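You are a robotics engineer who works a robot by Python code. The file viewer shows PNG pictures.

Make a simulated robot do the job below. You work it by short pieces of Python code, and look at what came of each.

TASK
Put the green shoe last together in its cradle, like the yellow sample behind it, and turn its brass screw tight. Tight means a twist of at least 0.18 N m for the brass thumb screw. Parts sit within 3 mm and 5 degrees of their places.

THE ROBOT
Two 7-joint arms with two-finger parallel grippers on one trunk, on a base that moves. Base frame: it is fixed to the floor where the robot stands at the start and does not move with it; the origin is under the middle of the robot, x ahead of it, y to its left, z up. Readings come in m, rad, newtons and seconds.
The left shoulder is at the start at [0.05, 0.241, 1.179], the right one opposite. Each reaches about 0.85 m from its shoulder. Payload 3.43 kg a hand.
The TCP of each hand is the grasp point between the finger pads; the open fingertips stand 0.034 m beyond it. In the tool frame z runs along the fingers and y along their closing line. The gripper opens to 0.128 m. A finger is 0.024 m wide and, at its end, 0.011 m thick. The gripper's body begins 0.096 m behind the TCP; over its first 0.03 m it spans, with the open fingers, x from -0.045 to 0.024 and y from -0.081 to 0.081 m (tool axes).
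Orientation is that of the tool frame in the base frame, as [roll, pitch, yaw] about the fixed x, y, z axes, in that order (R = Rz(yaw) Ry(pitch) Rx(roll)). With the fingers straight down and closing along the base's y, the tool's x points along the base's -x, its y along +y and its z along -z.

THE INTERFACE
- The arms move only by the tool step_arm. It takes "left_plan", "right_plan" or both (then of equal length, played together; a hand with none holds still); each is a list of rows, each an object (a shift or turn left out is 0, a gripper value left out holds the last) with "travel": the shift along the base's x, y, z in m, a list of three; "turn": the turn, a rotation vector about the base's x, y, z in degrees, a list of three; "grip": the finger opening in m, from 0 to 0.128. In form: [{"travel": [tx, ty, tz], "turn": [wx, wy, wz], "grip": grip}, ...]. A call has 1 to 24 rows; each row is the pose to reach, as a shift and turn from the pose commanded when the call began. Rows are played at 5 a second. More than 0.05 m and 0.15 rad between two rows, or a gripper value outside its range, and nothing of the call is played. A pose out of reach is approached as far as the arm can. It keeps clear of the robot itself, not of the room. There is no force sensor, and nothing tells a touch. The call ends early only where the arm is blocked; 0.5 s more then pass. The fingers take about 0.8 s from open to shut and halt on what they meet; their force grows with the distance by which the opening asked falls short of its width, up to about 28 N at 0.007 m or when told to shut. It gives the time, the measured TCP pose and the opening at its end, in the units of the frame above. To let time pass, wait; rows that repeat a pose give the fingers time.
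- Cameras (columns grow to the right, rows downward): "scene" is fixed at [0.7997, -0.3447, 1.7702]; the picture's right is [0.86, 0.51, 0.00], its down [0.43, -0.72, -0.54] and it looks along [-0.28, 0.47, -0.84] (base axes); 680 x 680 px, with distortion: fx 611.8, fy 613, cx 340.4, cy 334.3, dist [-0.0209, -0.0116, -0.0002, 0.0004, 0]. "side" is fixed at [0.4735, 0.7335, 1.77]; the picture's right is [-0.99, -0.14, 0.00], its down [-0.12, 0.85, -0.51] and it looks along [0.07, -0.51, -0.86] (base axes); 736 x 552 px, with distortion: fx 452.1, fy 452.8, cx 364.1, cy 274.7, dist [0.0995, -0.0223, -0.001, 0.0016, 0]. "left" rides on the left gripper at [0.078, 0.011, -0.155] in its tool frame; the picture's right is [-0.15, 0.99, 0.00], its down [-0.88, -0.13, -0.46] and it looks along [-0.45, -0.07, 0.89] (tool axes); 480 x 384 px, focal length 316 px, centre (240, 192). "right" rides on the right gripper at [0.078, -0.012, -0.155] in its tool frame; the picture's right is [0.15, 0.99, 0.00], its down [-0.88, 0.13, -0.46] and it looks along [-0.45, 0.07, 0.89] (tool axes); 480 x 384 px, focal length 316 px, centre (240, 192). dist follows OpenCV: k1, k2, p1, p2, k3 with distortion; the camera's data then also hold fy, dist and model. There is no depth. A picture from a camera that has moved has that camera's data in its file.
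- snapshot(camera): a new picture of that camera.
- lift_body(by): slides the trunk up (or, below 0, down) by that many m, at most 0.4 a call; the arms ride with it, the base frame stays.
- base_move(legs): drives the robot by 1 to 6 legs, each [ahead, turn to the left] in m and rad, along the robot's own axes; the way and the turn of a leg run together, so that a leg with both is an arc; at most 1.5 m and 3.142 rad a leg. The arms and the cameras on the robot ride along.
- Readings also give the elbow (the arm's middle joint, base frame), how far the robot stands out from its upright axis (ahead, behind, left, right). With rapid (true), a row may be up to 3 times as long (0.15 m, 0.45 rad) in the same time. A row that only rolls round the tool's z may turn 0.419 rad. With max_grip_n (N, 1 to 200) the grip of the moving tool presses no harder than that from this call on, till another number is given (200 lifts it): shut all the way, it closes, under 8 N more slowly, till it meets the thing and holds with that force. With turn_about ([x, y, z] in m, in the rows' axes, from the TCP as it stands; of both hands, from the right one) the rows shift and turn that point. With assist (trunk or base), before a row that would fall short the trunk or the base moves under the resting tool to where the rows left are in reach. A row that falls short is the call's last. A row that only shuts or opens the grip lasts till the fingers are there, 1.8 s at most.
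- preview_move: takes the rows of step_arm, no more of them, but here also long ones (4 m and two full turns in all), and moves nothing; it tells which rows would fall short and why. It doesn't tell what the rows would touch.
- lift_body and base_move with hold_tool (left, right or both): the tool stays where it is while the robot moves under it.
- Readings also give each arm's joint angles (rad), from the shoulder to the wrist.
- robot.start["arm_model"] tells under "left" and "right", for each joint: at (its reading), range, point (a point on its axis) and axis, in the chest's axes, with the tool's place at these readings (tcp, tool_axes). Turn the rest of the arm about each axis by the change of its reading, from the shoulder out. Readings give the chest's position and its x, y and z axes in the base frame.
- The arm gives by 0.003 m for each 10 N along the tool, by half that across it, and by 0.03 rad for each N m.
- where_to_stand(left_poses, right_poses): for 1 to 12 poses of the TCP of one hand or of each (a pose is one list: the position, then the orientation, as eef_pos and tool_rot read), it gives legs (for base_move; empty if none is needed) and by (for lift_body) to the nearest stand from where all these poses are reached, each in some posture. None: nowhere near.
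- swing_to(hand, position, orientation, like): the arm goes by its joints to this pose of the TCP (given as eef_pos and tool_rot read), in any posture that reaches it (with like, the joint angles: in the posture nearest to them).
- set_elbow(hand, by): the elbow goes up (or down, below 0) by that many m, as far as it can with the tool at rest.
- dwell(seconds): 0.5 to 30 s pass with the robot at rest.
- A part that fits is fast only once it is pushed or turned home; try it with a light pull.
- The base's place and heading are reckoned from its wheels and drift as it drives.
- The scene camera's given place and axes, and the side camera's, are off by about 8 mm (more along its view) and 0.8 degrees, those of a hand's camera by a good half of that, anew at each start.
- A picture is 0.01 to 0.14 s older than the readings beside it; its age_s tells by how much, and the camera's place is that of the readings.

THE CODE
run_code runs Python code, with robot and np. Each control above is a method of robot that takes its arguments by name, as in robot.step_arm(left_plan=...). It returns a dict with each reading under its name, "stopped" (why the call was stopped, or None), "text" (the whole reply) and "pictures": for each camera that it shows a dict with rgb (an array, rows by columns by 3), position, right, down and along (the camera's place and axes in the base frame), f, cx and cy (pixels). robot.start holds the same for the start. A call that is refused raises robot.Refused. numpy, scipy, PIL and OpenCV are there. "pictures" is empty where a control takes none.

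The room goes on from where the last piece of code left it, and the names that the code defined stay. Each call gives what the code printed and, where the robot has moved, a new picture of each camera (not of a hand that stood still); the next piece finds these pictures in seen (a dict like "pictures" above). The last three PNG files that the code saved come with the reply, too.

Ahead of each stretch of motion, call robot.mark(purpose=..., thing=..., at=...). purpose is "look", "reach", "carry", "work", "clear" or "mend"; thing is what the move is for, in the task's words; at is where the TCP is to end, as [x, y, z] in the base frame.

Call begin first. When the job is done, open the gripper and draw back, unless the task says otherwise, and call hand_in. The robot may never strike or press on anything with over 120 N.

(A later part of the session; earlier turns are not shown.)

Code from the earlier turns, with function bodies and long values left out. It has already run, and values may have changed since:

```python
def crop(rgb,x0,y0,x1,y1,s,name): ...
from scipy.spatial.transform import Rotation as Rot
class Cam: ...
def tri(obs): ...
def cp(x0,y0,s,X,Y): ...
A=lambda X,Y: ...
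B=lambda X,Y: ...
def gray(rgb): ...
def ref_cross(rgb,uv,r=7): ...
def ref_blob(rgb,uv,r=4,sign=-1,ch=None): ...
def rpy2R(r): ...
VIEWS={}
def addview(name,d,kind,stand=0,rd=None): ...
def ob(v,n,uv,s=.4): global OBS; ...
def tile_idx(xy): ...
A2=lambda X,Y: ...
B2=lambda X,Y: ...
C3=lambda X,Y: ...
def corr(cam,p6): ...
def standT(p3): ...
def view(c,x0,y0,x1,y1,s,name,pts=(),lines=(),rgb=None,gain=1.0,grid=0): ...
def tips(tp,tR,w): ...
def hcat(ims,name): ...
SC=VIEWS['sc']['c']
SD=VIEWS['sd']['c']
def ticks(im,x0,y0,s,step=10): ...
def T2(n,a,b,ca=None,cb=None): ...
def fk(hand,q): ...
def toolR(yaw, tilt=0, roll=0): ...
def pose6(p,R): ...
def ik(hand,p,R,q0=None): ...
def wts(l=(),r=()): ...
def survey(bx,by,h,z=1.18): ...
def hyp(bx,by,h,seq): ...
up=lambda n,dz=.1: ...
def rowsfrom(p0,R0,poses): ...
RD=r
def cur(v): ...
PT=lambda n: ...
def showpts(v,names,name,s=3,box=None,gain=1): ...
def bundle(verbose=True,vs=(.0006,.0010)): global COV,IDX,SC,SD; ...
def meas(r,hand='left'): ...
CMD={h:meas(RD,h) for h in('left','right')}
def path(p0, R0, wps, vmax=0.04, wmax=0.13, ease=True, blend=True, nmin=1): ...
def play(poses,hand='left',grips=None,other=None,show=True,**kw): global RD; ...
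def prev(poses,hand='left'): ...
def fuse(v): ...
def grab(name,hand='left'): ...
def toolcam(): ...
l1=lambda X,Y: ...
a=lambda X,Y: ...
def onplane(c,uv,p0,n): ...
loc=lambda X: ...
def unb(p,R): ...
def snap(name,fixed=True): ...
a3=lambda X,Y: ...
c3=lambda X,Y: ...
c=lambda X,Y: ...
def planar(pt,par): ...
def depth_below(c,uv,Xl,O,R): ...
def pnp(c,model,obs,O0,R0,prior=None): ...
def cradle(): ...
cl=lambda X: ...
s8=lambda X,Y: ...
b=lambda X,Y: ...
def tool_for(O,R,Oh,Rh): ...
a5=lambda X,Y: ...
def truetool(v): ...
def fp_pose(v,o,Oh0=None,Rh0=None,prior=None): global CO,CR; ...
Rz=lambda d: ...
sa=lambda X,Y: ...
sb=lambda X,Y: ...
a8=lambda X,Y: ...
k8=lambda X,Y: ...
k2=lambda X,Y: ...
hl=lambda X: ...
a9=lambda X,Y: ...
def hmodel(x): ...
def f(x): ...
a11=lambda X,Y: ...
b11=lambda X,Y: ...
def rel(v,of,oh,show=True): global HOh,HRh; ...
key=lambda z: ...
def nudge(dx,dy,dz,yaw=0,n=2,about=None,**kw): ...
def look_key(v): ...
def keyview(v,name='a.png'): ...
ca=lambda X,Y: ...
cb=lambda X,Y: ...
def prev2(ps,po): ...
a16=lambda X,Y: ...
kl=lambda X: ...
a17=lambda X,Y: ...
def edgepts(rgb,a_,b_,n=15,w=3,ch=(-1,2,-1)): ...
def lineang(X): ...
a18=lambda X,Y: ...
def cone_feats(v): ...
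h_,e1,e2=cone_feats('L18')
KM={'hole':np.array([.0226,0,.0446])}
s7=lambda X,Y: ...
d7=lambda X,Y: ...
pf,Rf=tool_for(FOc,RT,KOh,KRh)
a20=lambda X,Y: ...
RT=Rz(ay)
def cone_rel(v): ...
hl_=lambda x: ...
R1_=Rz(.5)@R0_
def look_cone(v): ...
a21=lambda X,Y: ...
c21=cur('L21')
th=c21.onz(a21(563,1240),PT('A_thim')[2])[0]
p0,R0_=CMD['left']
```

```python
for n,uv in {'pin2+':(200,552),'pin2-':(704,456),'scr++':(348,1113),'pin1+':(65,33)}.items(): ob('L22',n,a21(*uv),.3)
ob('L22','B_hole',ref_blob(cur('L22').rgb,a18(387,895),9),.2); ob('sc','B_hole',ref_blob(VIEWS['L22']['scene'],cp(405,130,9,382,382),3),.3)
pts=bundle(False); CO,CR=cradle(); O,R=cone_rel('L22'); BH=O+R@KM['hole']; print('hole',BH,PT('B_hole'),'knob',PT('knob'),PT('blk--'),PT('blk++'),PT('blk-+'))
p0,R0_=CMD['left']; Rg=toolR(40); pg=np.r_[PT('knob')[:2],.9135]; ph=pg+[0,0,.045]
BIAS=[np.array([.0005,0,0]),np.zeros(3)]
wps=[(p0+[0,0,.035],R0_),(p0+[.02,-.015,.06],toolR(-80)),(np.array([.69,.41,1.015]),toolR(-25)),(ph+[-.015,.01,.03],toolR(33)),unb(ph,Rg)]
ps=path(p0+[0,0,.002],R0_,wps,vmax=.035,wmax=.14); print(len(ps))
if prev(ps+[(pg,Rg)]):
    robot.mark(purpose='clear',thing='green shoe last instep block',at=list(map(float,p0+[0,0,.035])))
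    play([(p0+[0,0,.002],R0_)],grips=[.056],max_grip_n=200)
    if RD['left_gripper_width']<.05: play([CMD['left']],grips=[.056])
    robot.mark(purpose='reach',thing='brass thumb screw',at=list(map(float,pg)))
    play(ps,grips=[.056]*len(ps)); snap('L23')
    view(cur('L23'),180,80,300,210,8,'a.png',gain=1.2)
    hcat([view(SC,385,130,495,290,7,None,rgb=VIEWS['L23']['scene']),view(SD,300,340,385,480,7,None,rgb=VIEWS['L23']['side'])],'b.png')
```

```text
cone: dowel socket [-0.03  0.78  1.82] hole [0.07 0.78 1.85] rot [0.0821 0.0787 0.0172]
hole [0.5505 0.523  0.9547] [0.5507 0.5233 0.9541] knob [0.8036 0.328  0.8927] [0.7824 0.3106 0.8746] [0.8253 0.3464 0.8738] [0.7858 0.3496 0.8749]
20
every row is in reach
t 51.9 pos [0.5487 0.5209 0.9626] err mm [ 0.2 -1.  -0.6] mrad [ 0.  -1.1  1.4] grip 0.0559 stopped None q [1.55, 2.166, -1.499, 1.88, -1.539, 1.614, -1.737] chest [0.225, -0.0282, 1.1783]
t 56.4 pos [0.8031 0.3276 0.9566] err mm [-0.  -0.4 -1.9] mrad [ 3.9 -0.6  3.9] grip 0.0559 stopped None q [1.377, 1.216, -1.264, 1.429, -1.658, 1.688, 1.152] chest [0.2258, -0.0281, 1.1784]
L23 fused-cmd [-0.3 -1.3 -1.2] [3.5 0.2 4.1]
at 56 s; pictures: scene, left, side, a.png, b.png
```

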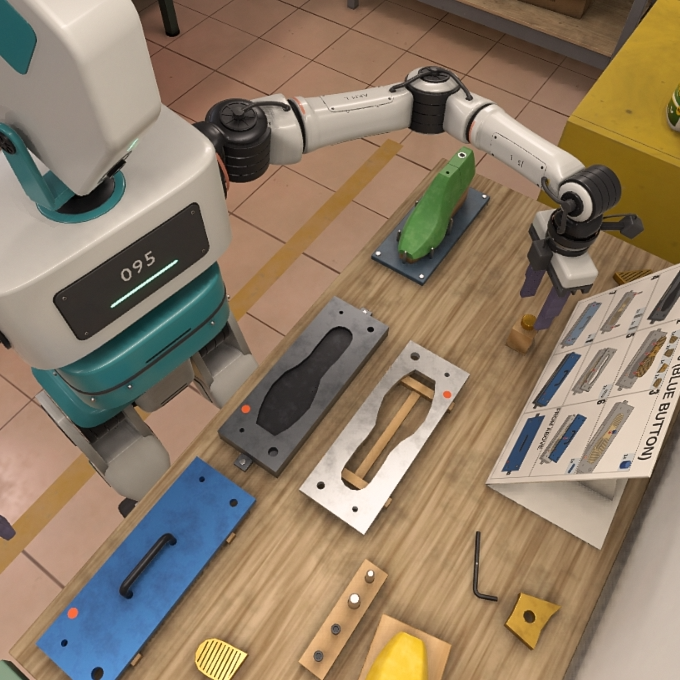

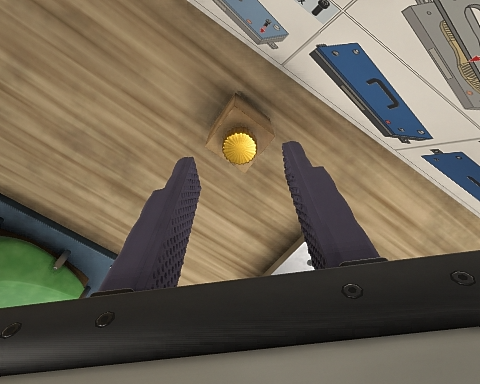

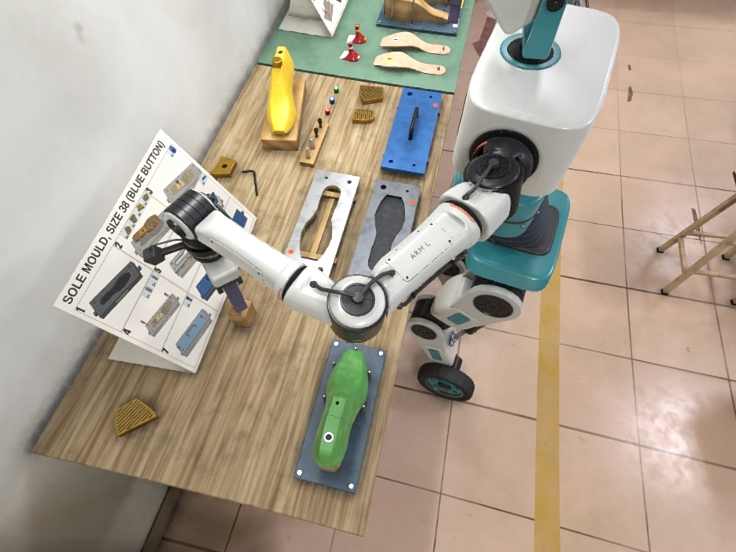

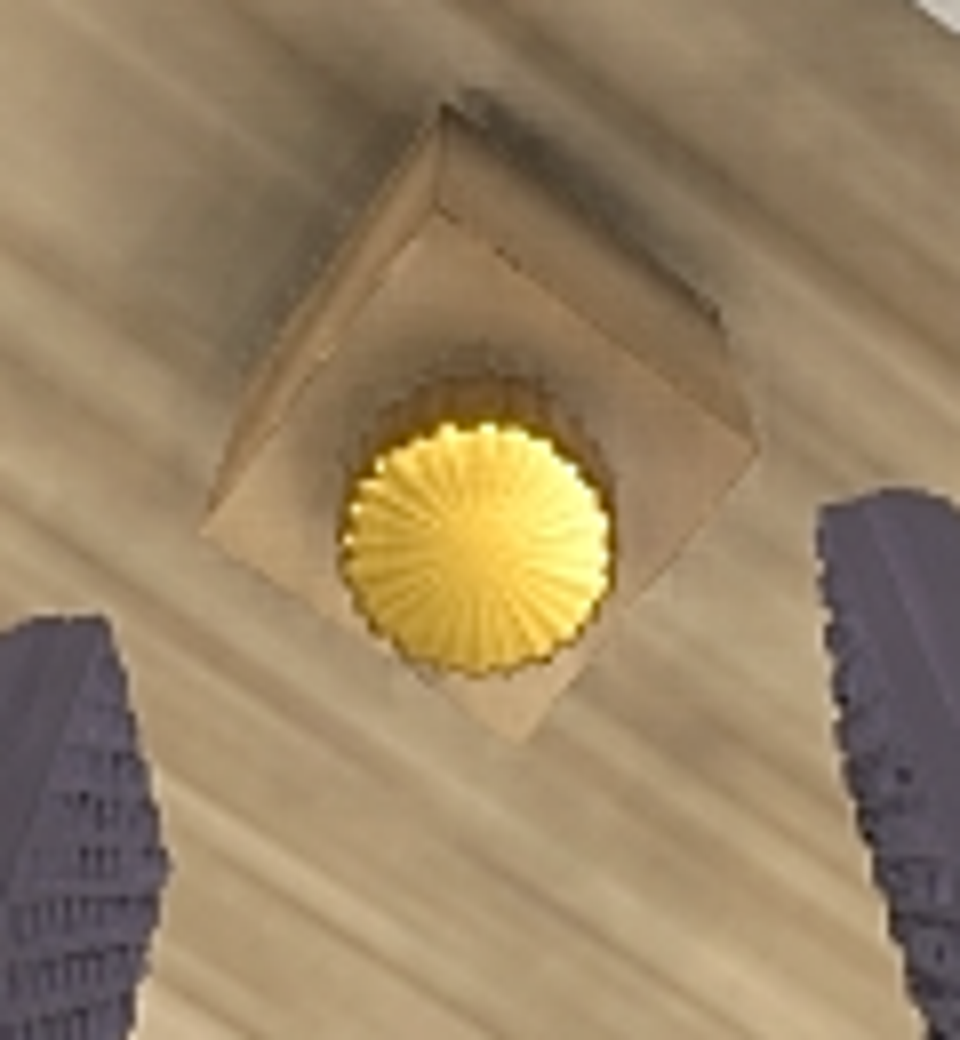

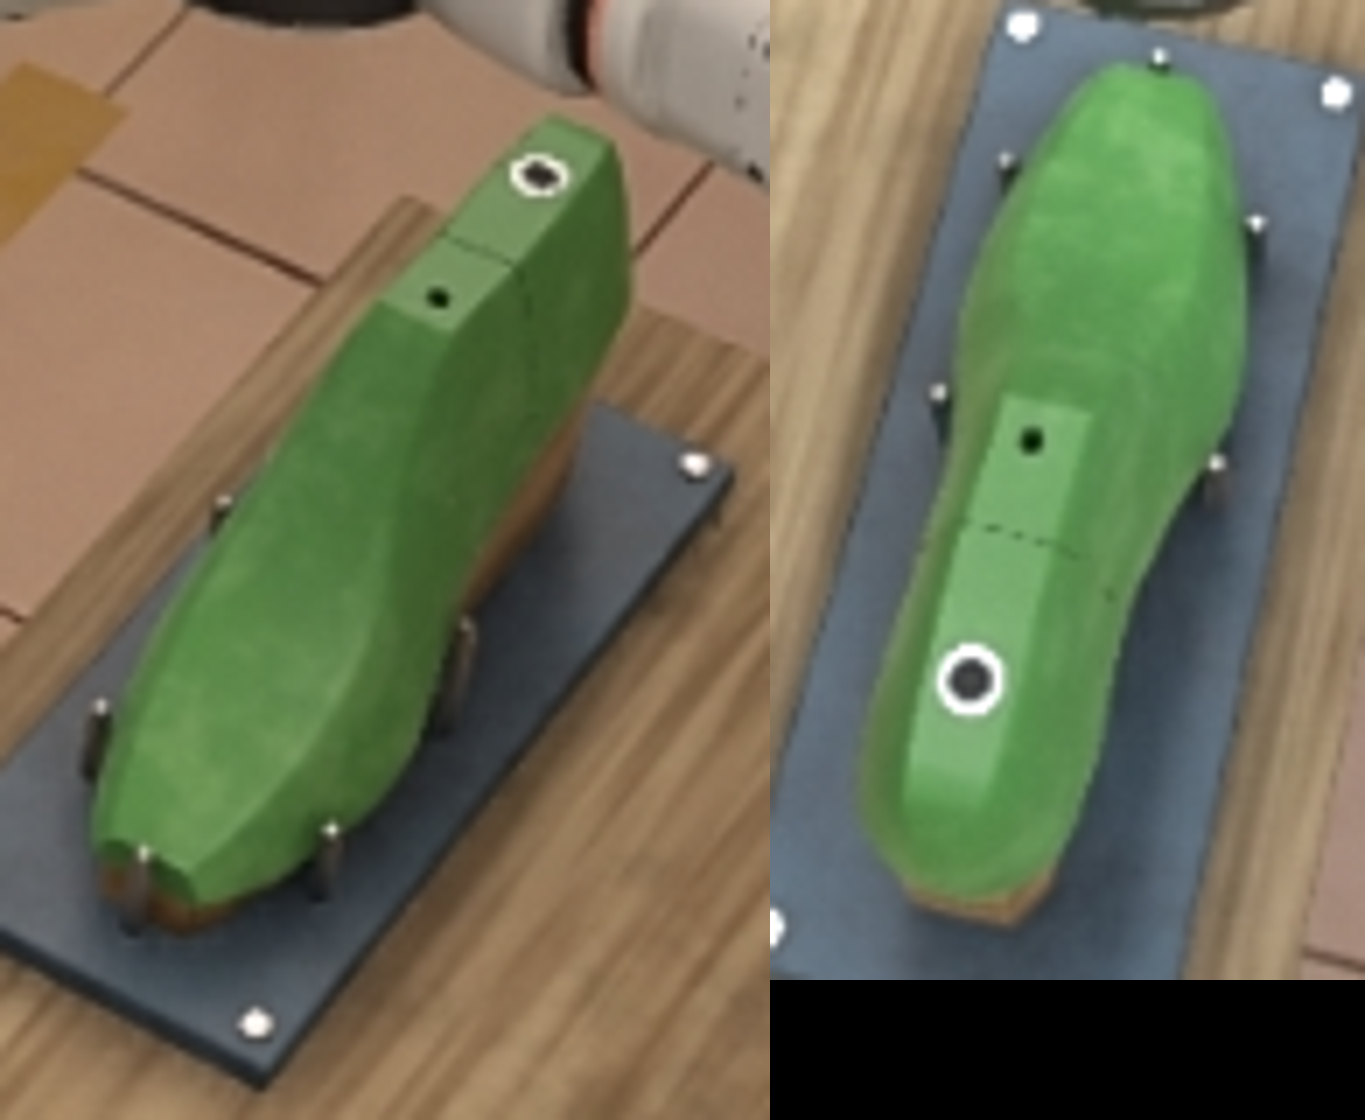

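```python
a23=lambda X,Y:cp(180,80,8,X,Y); c=lambda X,Y:cp(35,30,9,X,Y)
for n,uv in {'knob':(476,550),'blk++':(438,206),'blk-+':(200,533),'blk--':(520,748),'blk+-':(758,447)}.items(): ob('L23',n,a23(*uv),.35)
ob('L2','blk+-',c(55,378),.35)
V=VIEWS['L23']; ob('sd','B_hole',ref_blob(V['side'],d7(1031,440),3),.3); ob('sc','B_hole',ref_blob(V['scene'],s7(438,298),3),.3)
ob('sd','B_thim',ref_blob(V['side'],d7(969,680),3.2),.35); ob('sc','B_thim',s7(539,175),.35); ob('L22','B_thim',a21(560,1266),.25)
pts=bundle(); CO,CR=cradle()
for n in('knob','blk++','blk-+','blk--','blk+-','B_hole','B_thim'): print(n,PT(n))
bc=np.mean([PT(n) for n in('blk++','blk-+','blk--','blk+-')],0); print('block centre',bc)
c23=cur('L23'); kz_=PT('knob')[2]
print('knob rim',np.linalg.norm(c23.onz([a23(338,556),a23(613,540),a23(470,421),a23(482,679)],kz_)-PT('knob'),axis=1))
t=np.linspace(0,2*np.pi,40); circ=lambda c_,r_:c_+r_*np.c_[np.cos(t),np.sin(t),0*t]
K=PT('knob')
hcat([view(c23,210,110,270,180,10,None,gain=1.2,lines=[circ(K,.012),(circ(K-[0,0,.014],.012),'blue')]),view(cur('L2'),45,65,110,125,10,None,gain=1.2,lines=[circ(K,.012),(circ(K-[0,0,.014],.012),'blue')])],'a.png')
```

```text
scene [ 1.4  8.4 -0.2] [-0.44  1.05  0.69] +- [1.4 0.9 1.2] [0.02 0.05 0.07]
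side [ 0.6  3.4 11.6] [ 0.01 -0.23 -0.03] +- [1.2 1.2 1.1] [0.05 0.06 0.07]
left [ 0.7 -0.4 -3.2] [-0.25 -0.17  0.54] +- [0.3 0.4 0.6] [0.06 0.06 0.05]
right [ 2.   2.5 -4.5] [-0.42 -0.39 -0.08] +- [0.8 0.9 0.9] [0.08 0.07 0.07]
stand [-0.0027  0.0018  0.0013] cost 85.65110745878654 303
   L0 [ 0.2 -0.4  0.   0.1  0.4  0.8]
   R0 [-0.3  0.3 -0.2 -0.6 -0.2 -0.6]
   L1 [-0.   0.1  0.  -0.  -0.1  0. ]
   R1 [ 0.3 -0.2  0.1  0.4  0.   0.6]
   L2 [-0.2  0.   0.2  0.4  0.1 -0.5]
   L3 [-0.2 -0.3  0.8 -0.2 -0.5  0.2]
   L5 [-0.4 -0.3  0.3  0.2 -0.1 -0.3]
   L6 [ 0.1 -0.1 -0.4 -0.1 -0.   0.2]
   L7 [-0.6  0.1 -0.1 -0.3 -0.  -0.3]
   L8 [ 0.1 -0.2 -0.1  0.3  0.3  0. ]
   L9 [ 0.6  0.1  0.1 -0.1  0.1 -0.2]
   L11 [ 0.  -0.1 -0.4  0.2 -0.2  0.3]
   L15 [-0.2 -0.1 -0.6  0.3 -0.2  0.1]
   L16 [-0.2  0.1 -0.2  0.  -0.1  0.2]
   L17 [ 0.7  0.   0.1 -0.   0.3 -0. ]
   L20 [-1.4 -0.2  0.6 -0.1 -0.6 -0.4]
   L21 [ 0.4  0.5 -0.5 -0.4  0.2 -0.1]
   L22 [ 0.5 -0.3 -0.5  0.3  0.2  0.2]
   L23 [-0.2  0.1  0.  -0.  -0.2 -0.1]
knob [0.8039 0.3282 0.8922]
blk++ [0.8254 0.3461 0.8738]
blk-+ [0.7859 0.3497 0.8748]
blk-- [0.7824 0.3105 0.8746]
blk+- [0.8219 0.3071 0.8743]
B_hole [0.5507 0.5233 0.9541]
B_thim [0.5551 0.5813 0.9548]
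block centre [0.8039 0.3284 0.8744]
knob rim [0.0131 0.0124 0.0123 0.0128]
at 56 s; pictures: a.png
```

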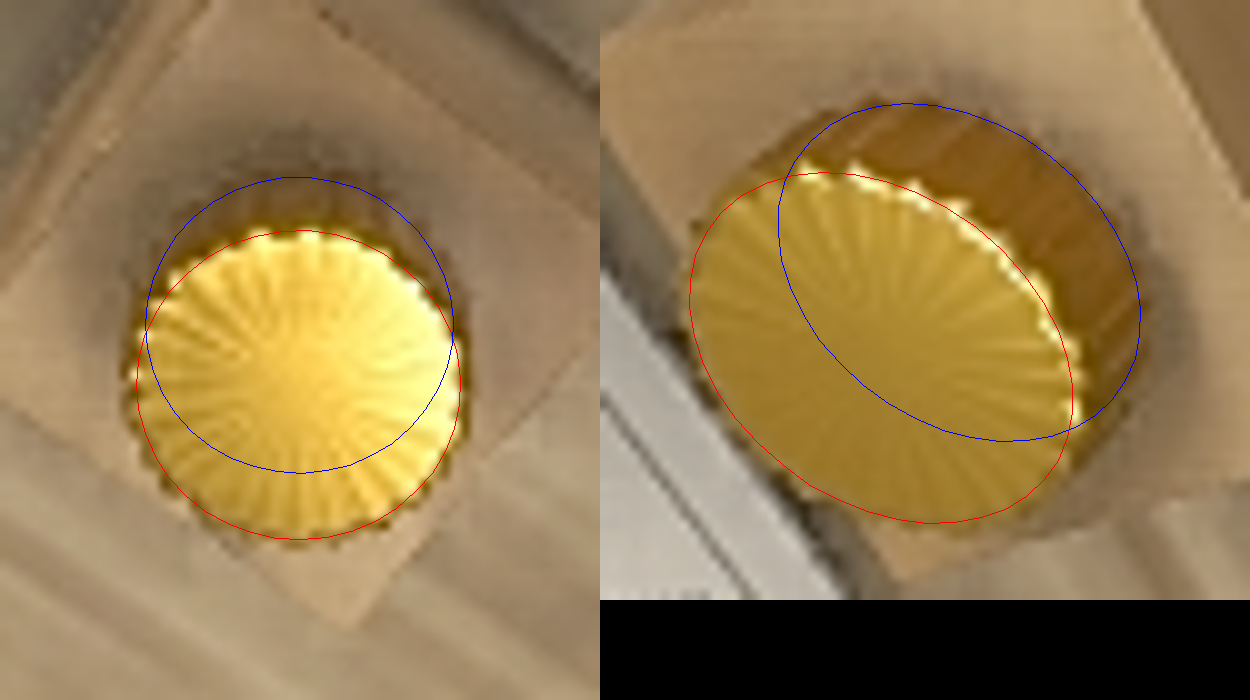

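```python
tp,tR=truetool('L23'); pg=np.r_[K[:2],K[2]-.0108+.034]
BIAS=[(tp-CMD['left'][0])*.8,Rot.from_matrix(tR@CMD['left'][1].T).as_rotvec()*.6]; print(BIAS)
ps=path(*CMD['left'],[unb(pg,Rg)],vmax=.013)
robot.mark(purpose='reach',thing='brass thumb screw',at=list(map(float,pg)))
play(ps,grips=[.042]*len(ps)); snap('L24')
view(cur('L24'),190,100,290,220,8,'a.png',gain=1.2,lines=[circ(K,.0125)])
```

```text
[array([-0.0004, -0.0009, -0.001 ]), array([0.0022, 0.0002, 0.0025])]
t 57.7 pos [0.8039 0.3283 0.9146] err mm [-0.4 -0.9 -1.7] mrad [ 4.7 -0.3 -0.7] grip 0.0424 stopped None q [1.297, 1.215, -1.286, 1.417, -1.67, 1.585, 1.134] chest [0.226, -0.028, 1.1784]
L24 fused-cmd [-0.6 -0.7 -1.2] [ 5.3 -0.1 -1. ]
at 58 s; pictures: scene, left, side, a.png
```

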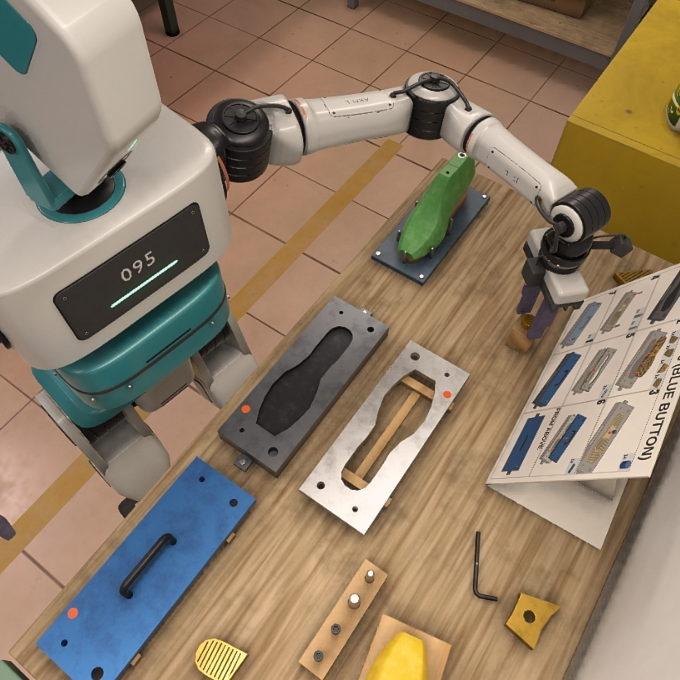

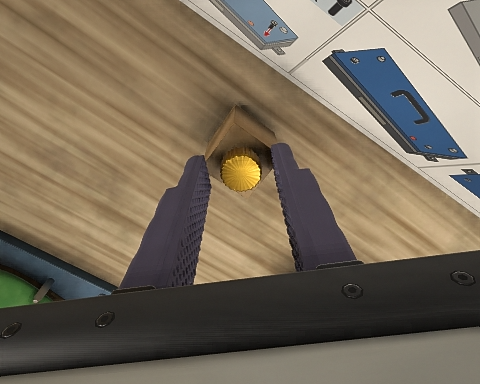

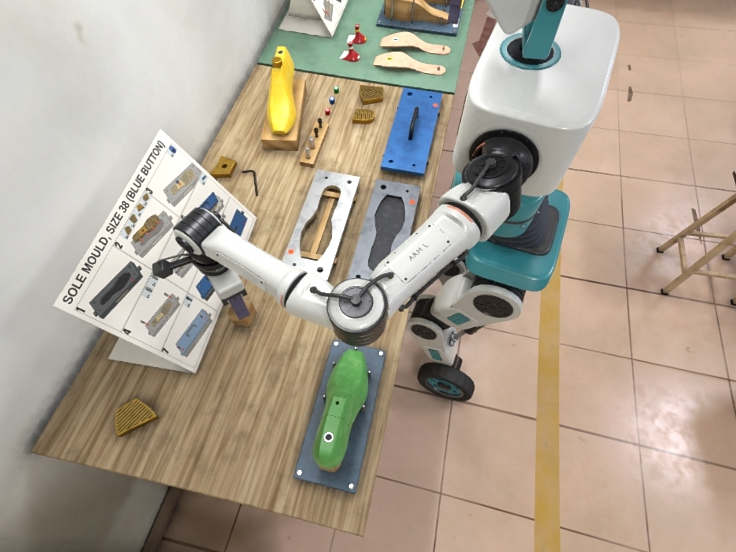

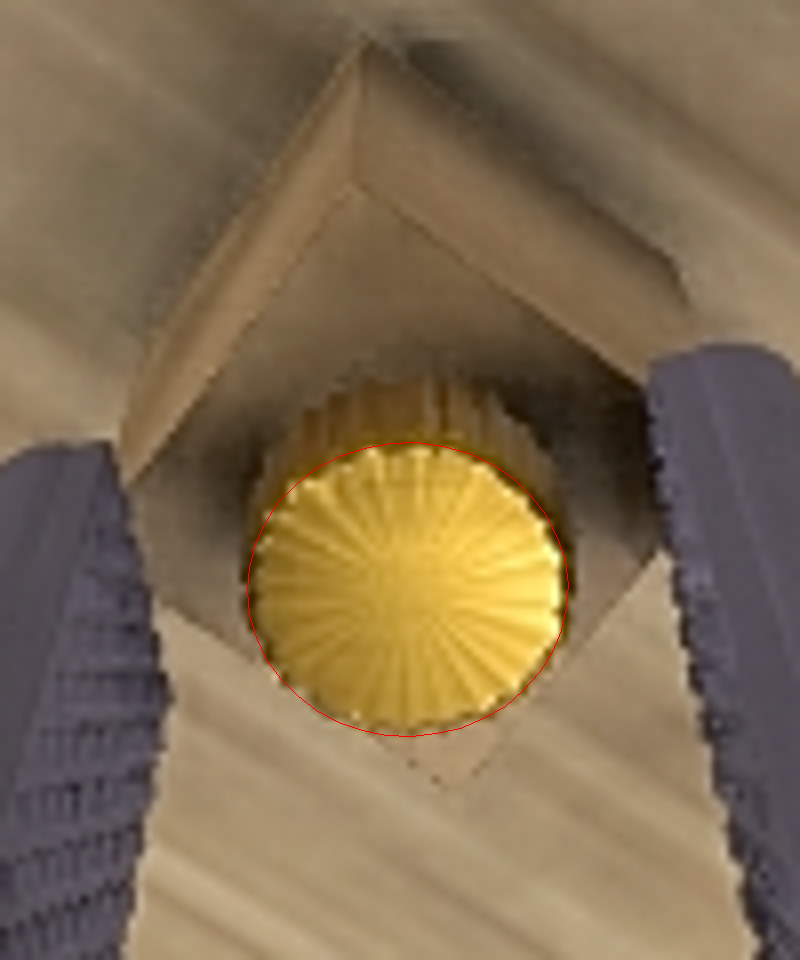

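```python
a24=lambda X,Y:cp(190,100,8,X,Y)
ob('L24','knob',a24(408,588),.3); ob('L24','blk++',a24(357,178),.35); ob('L24','blk--',a24(457,795),.4)
play([CMD['left']],grips=[0.0]); snap('L25',False)
p0,R0_=CMD['left']
robot.mark(purpose='carry',thing='brass thumb screw',at=[float(BH[0]),float(BH[1]),1.0])
play(path(p0,R0_,[(p0+[0,0,.085],R0_)],vmax=.016)); snap('L26')
hcat([view(cur('L25'),200,100,280,210,9,None,gain=1.2),view(cur('L26'),200,100,280,210,9,None,gain=1.2)],'a.png')
hcat([view(SC,500,270,570,360,10,None,rgb=VIEWS['L26']['scene']),view(SD,205,265,265,335,12,None,rgb=VIEWS['L26']['side'])],'b.png')
```

```text
t 58.8 pos [0.8042 0.3283 0.9147] err mm [-0.1 -0.9 -1.6] mrad [-3.5  4.6 -3.7] grip 0.0245 stopped None q [1.297, 1.213, -1.283, 1.407, -1.662, 1.587, 1.126] chest [0.226, -0.028, 1.1784]
L25 fused-cmd [ 0.3 -1.3 -1.1] [-3.3  5.4 -3.2]
t 60.6 pos [0.8052 0.3294 1.001 ] err mm [ 0.9  0.2 -0.3] mrad [-2.1  4.4 -1.7] grip 0.0245 stopped None q [1.447, 1.194, -1.21, 1.386, -1.656, 1.806, 1.121] chest [0.226, -0.028, 1.1784]
L26 fused-cmd [ 1.   0.1 -0.5] [-2.7  5.3 -1.6]
at 61 s; pictures: scene, left, side, a.png, b.png
```

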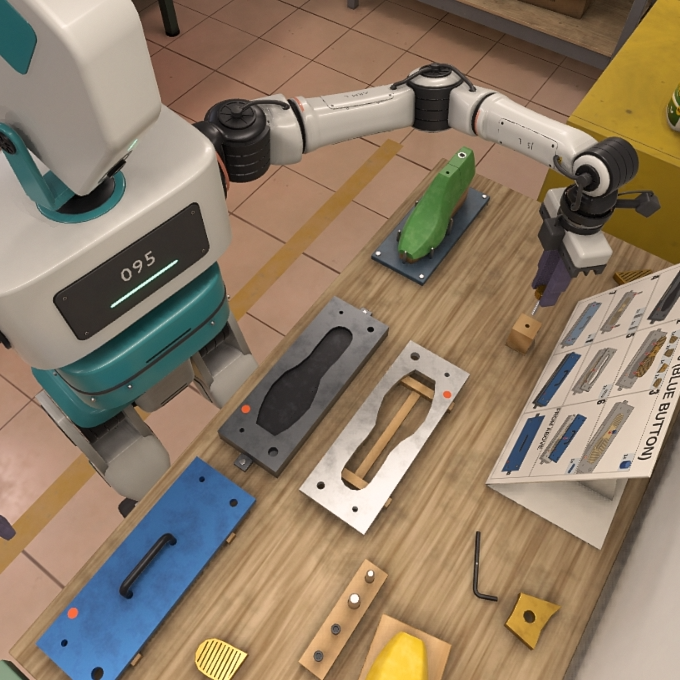

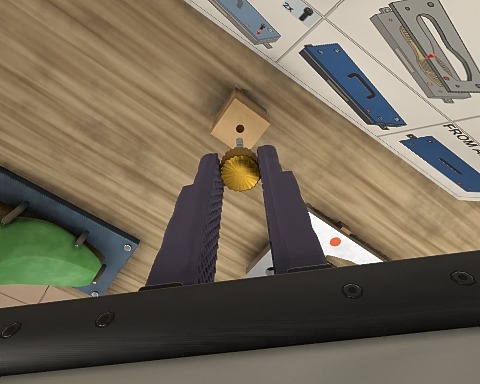

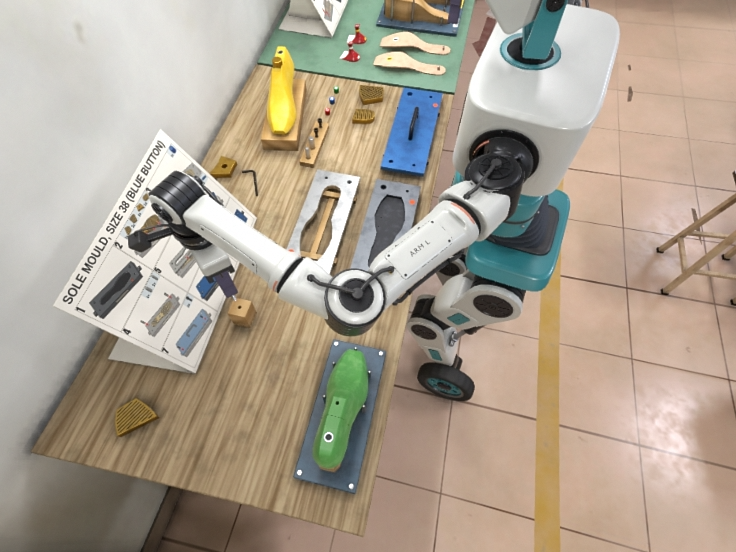

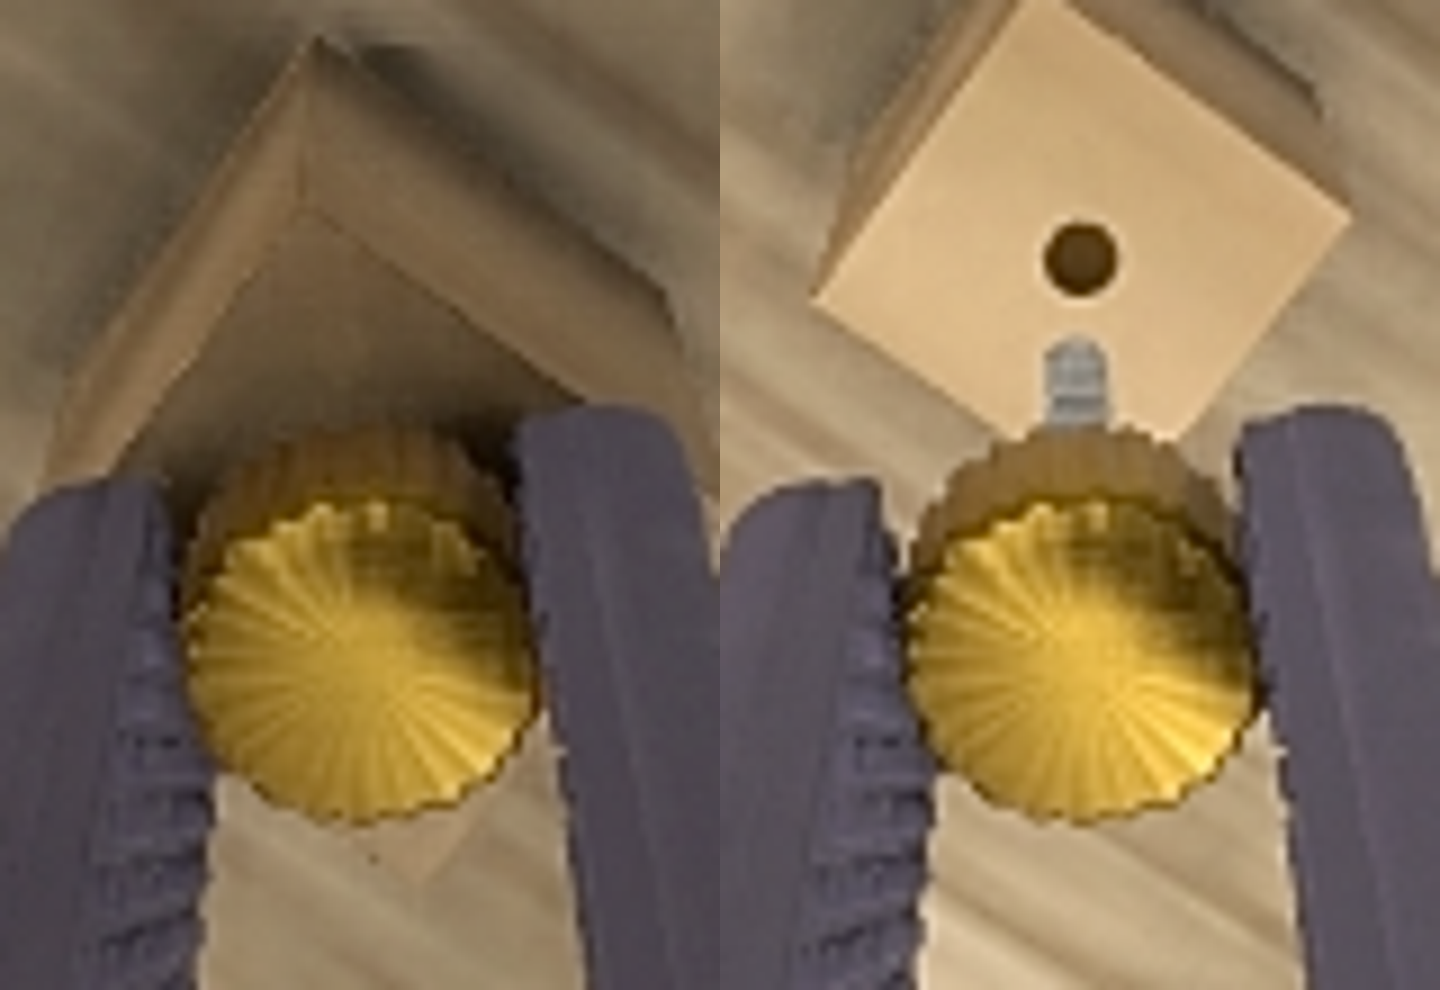

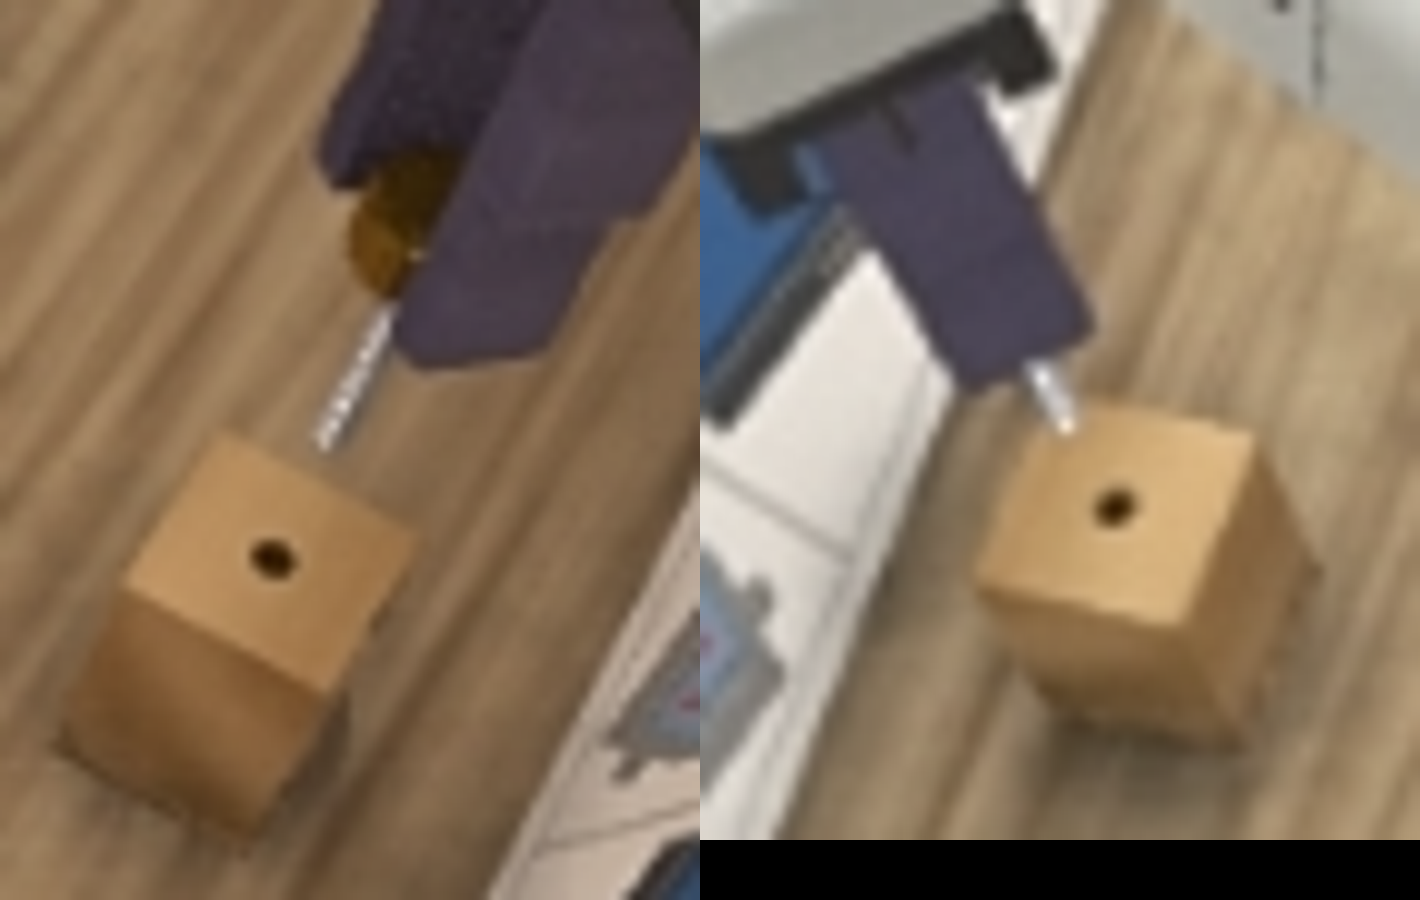

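```python
a26=lambda X,Y:cp(200,100,9,X-720,Y)
ob('L26','blkhole',a26(1080,259),.25); ob('sc','blkhole',cp(500,270,10,273,559),.3); ob('sd','blkhole',cp(205,265,12,1115-700,508),.3)
ob('L26','blk-+',a26(808,300),.35); ob('L26','blk+-',a26(1354,217),.35)
pts=bundle(False); CO,CR=cradle(); print(PT('blkhole'))
tp,tR=truetool('L26'); c26=cur('L26')
X,e=tri([(c26,a26(1077,364)),(SC,cp(500,270,10,330,440)),(SD,cp(205,265,12,1066-700,425))]); TIP=tR.T@(X-tp); print('tip',X,e,TIP)
tp5,tR5=truetool('L25'); kzh=(tR5.T@(PT('knob')-tp5))[2]
tc=toolcam(); KN=tc.onz(a26(1082,660),kzh)[0]; print('knob in hand',KN,'length from knob top',TIP[2]-KN[2])
BH=PT('B_hole'); print(BH)
p0,R0_=CMD['left']
for Y0 in(170,160,150):
    Rs=toolR(Y0); pa=BH-Rs@TIP+[0,0,.008]
    wps=[(p0+[-.03,.02,.05],toolR(55)),(np.array([.66,.44,1.075]),toolR(110)),(pa+[.01,-.008,.022],toolR(Y0-4)),(pa,Rs)]
    ps=path(p0,R0_,wps,vmax=.035,wmax=.14)
    rows=rowsfrom(p0,R0_,ps[::2]+[ps[-1],(pa-[0,0,.055],Rs)]+[(pa-[0,0,.055],toolR(Y0-a_)) for a_ in(90,180,270,300,315,330)])
    print(Y0,len(rows),robot.preview_move(left_plan=rows)['text'])
```

```text
[0.8041 0.3283 0.8746]
tip [0.8041 0.3293 0.9095] [array([-0.55, -0.  ]), array([-0.07,  0.15]), array([-0.11, -0.12])] [-0.0002 -0.0009  0.0912]
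knob in hand [ 0.0005 -0.      0.0233] length from knob top 0.06787613025236584
[0.5507 0.5233 0.9541]
170 17 every row is in reach
160 17 every row is in reach
150 16 left hand would fall short: row 16 (row 16: joint 7 at its end (1 is at the shoulder); short by 0.002 m and 0.157 rad; another posture of the arm reaches the last pose; with assist the robot looks for a place from which the rows are in reach)
at 61 s; pictures: scene, side
```

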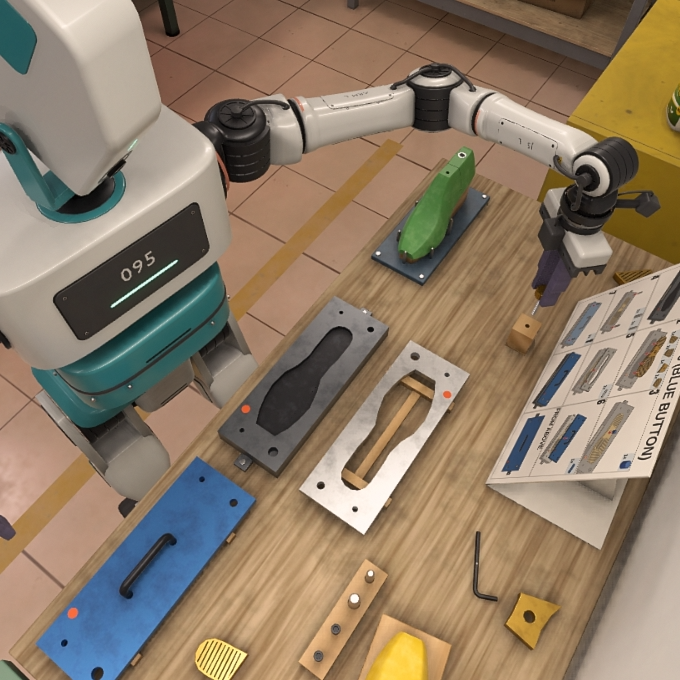

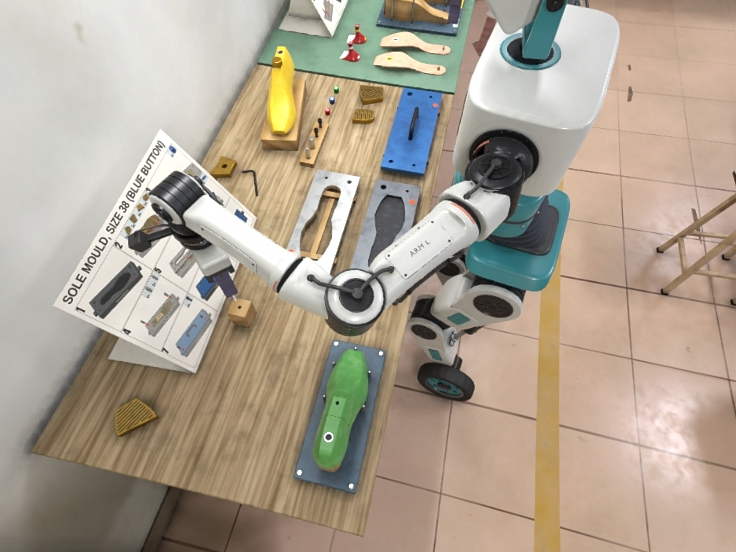

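```python
Y0=165; Rs=toolR(Y0); pa=BH-Rs@TIP+[0,0,.016]
wps=[(p0+[-.03,.02,.05],toolR(55)),(np.array([.66,.44,1.08]),toolR(110)),(pa+[.01,-.008,.016],toolR(Y0-4)),(pa,Rs)]
ps=path(p0,R0_,wps,vmax=.035,wmax=.14)
robot.mark(purpose='carry',thing='brass thumb screw',at=list(map(float,pa-[0,0,.06])))
play(ps); snap('L27')
view(cur('L27'),205,105,275,205,11,'a.png',gain=1.2,pts=[BH])
view(cur('L27'),0,0,480,290,3,'b.png',gain=1.2,pts=[PT(n) for n in('B_hole','B_thim','pin2+','pin2-','pin1+','pin1-','scr--','scr-+')])
view(SC,425,130,485,200,12,'c.png',rgb=VIEWS['L27']['scene'])
```

```text
t 64.4 pos [0.5486 0.5226 1.061 ] err mm [-2.2 -1.7 -0.2] mrad [-3.  -1.3 -1.8] grip 0.0245 stopped None q [1.136, 2.206, -1.037, 1.794, -1.281, 1.681, 2.803] chest [0.2256, -0.0283, 1.1766]
L27 fused-cmd [-1.7 -1.3 -0.4] [-3.1 -1.1 -1.5]
at 64 s; pictures: scene, left, side, a.png, b.png, c.png
```

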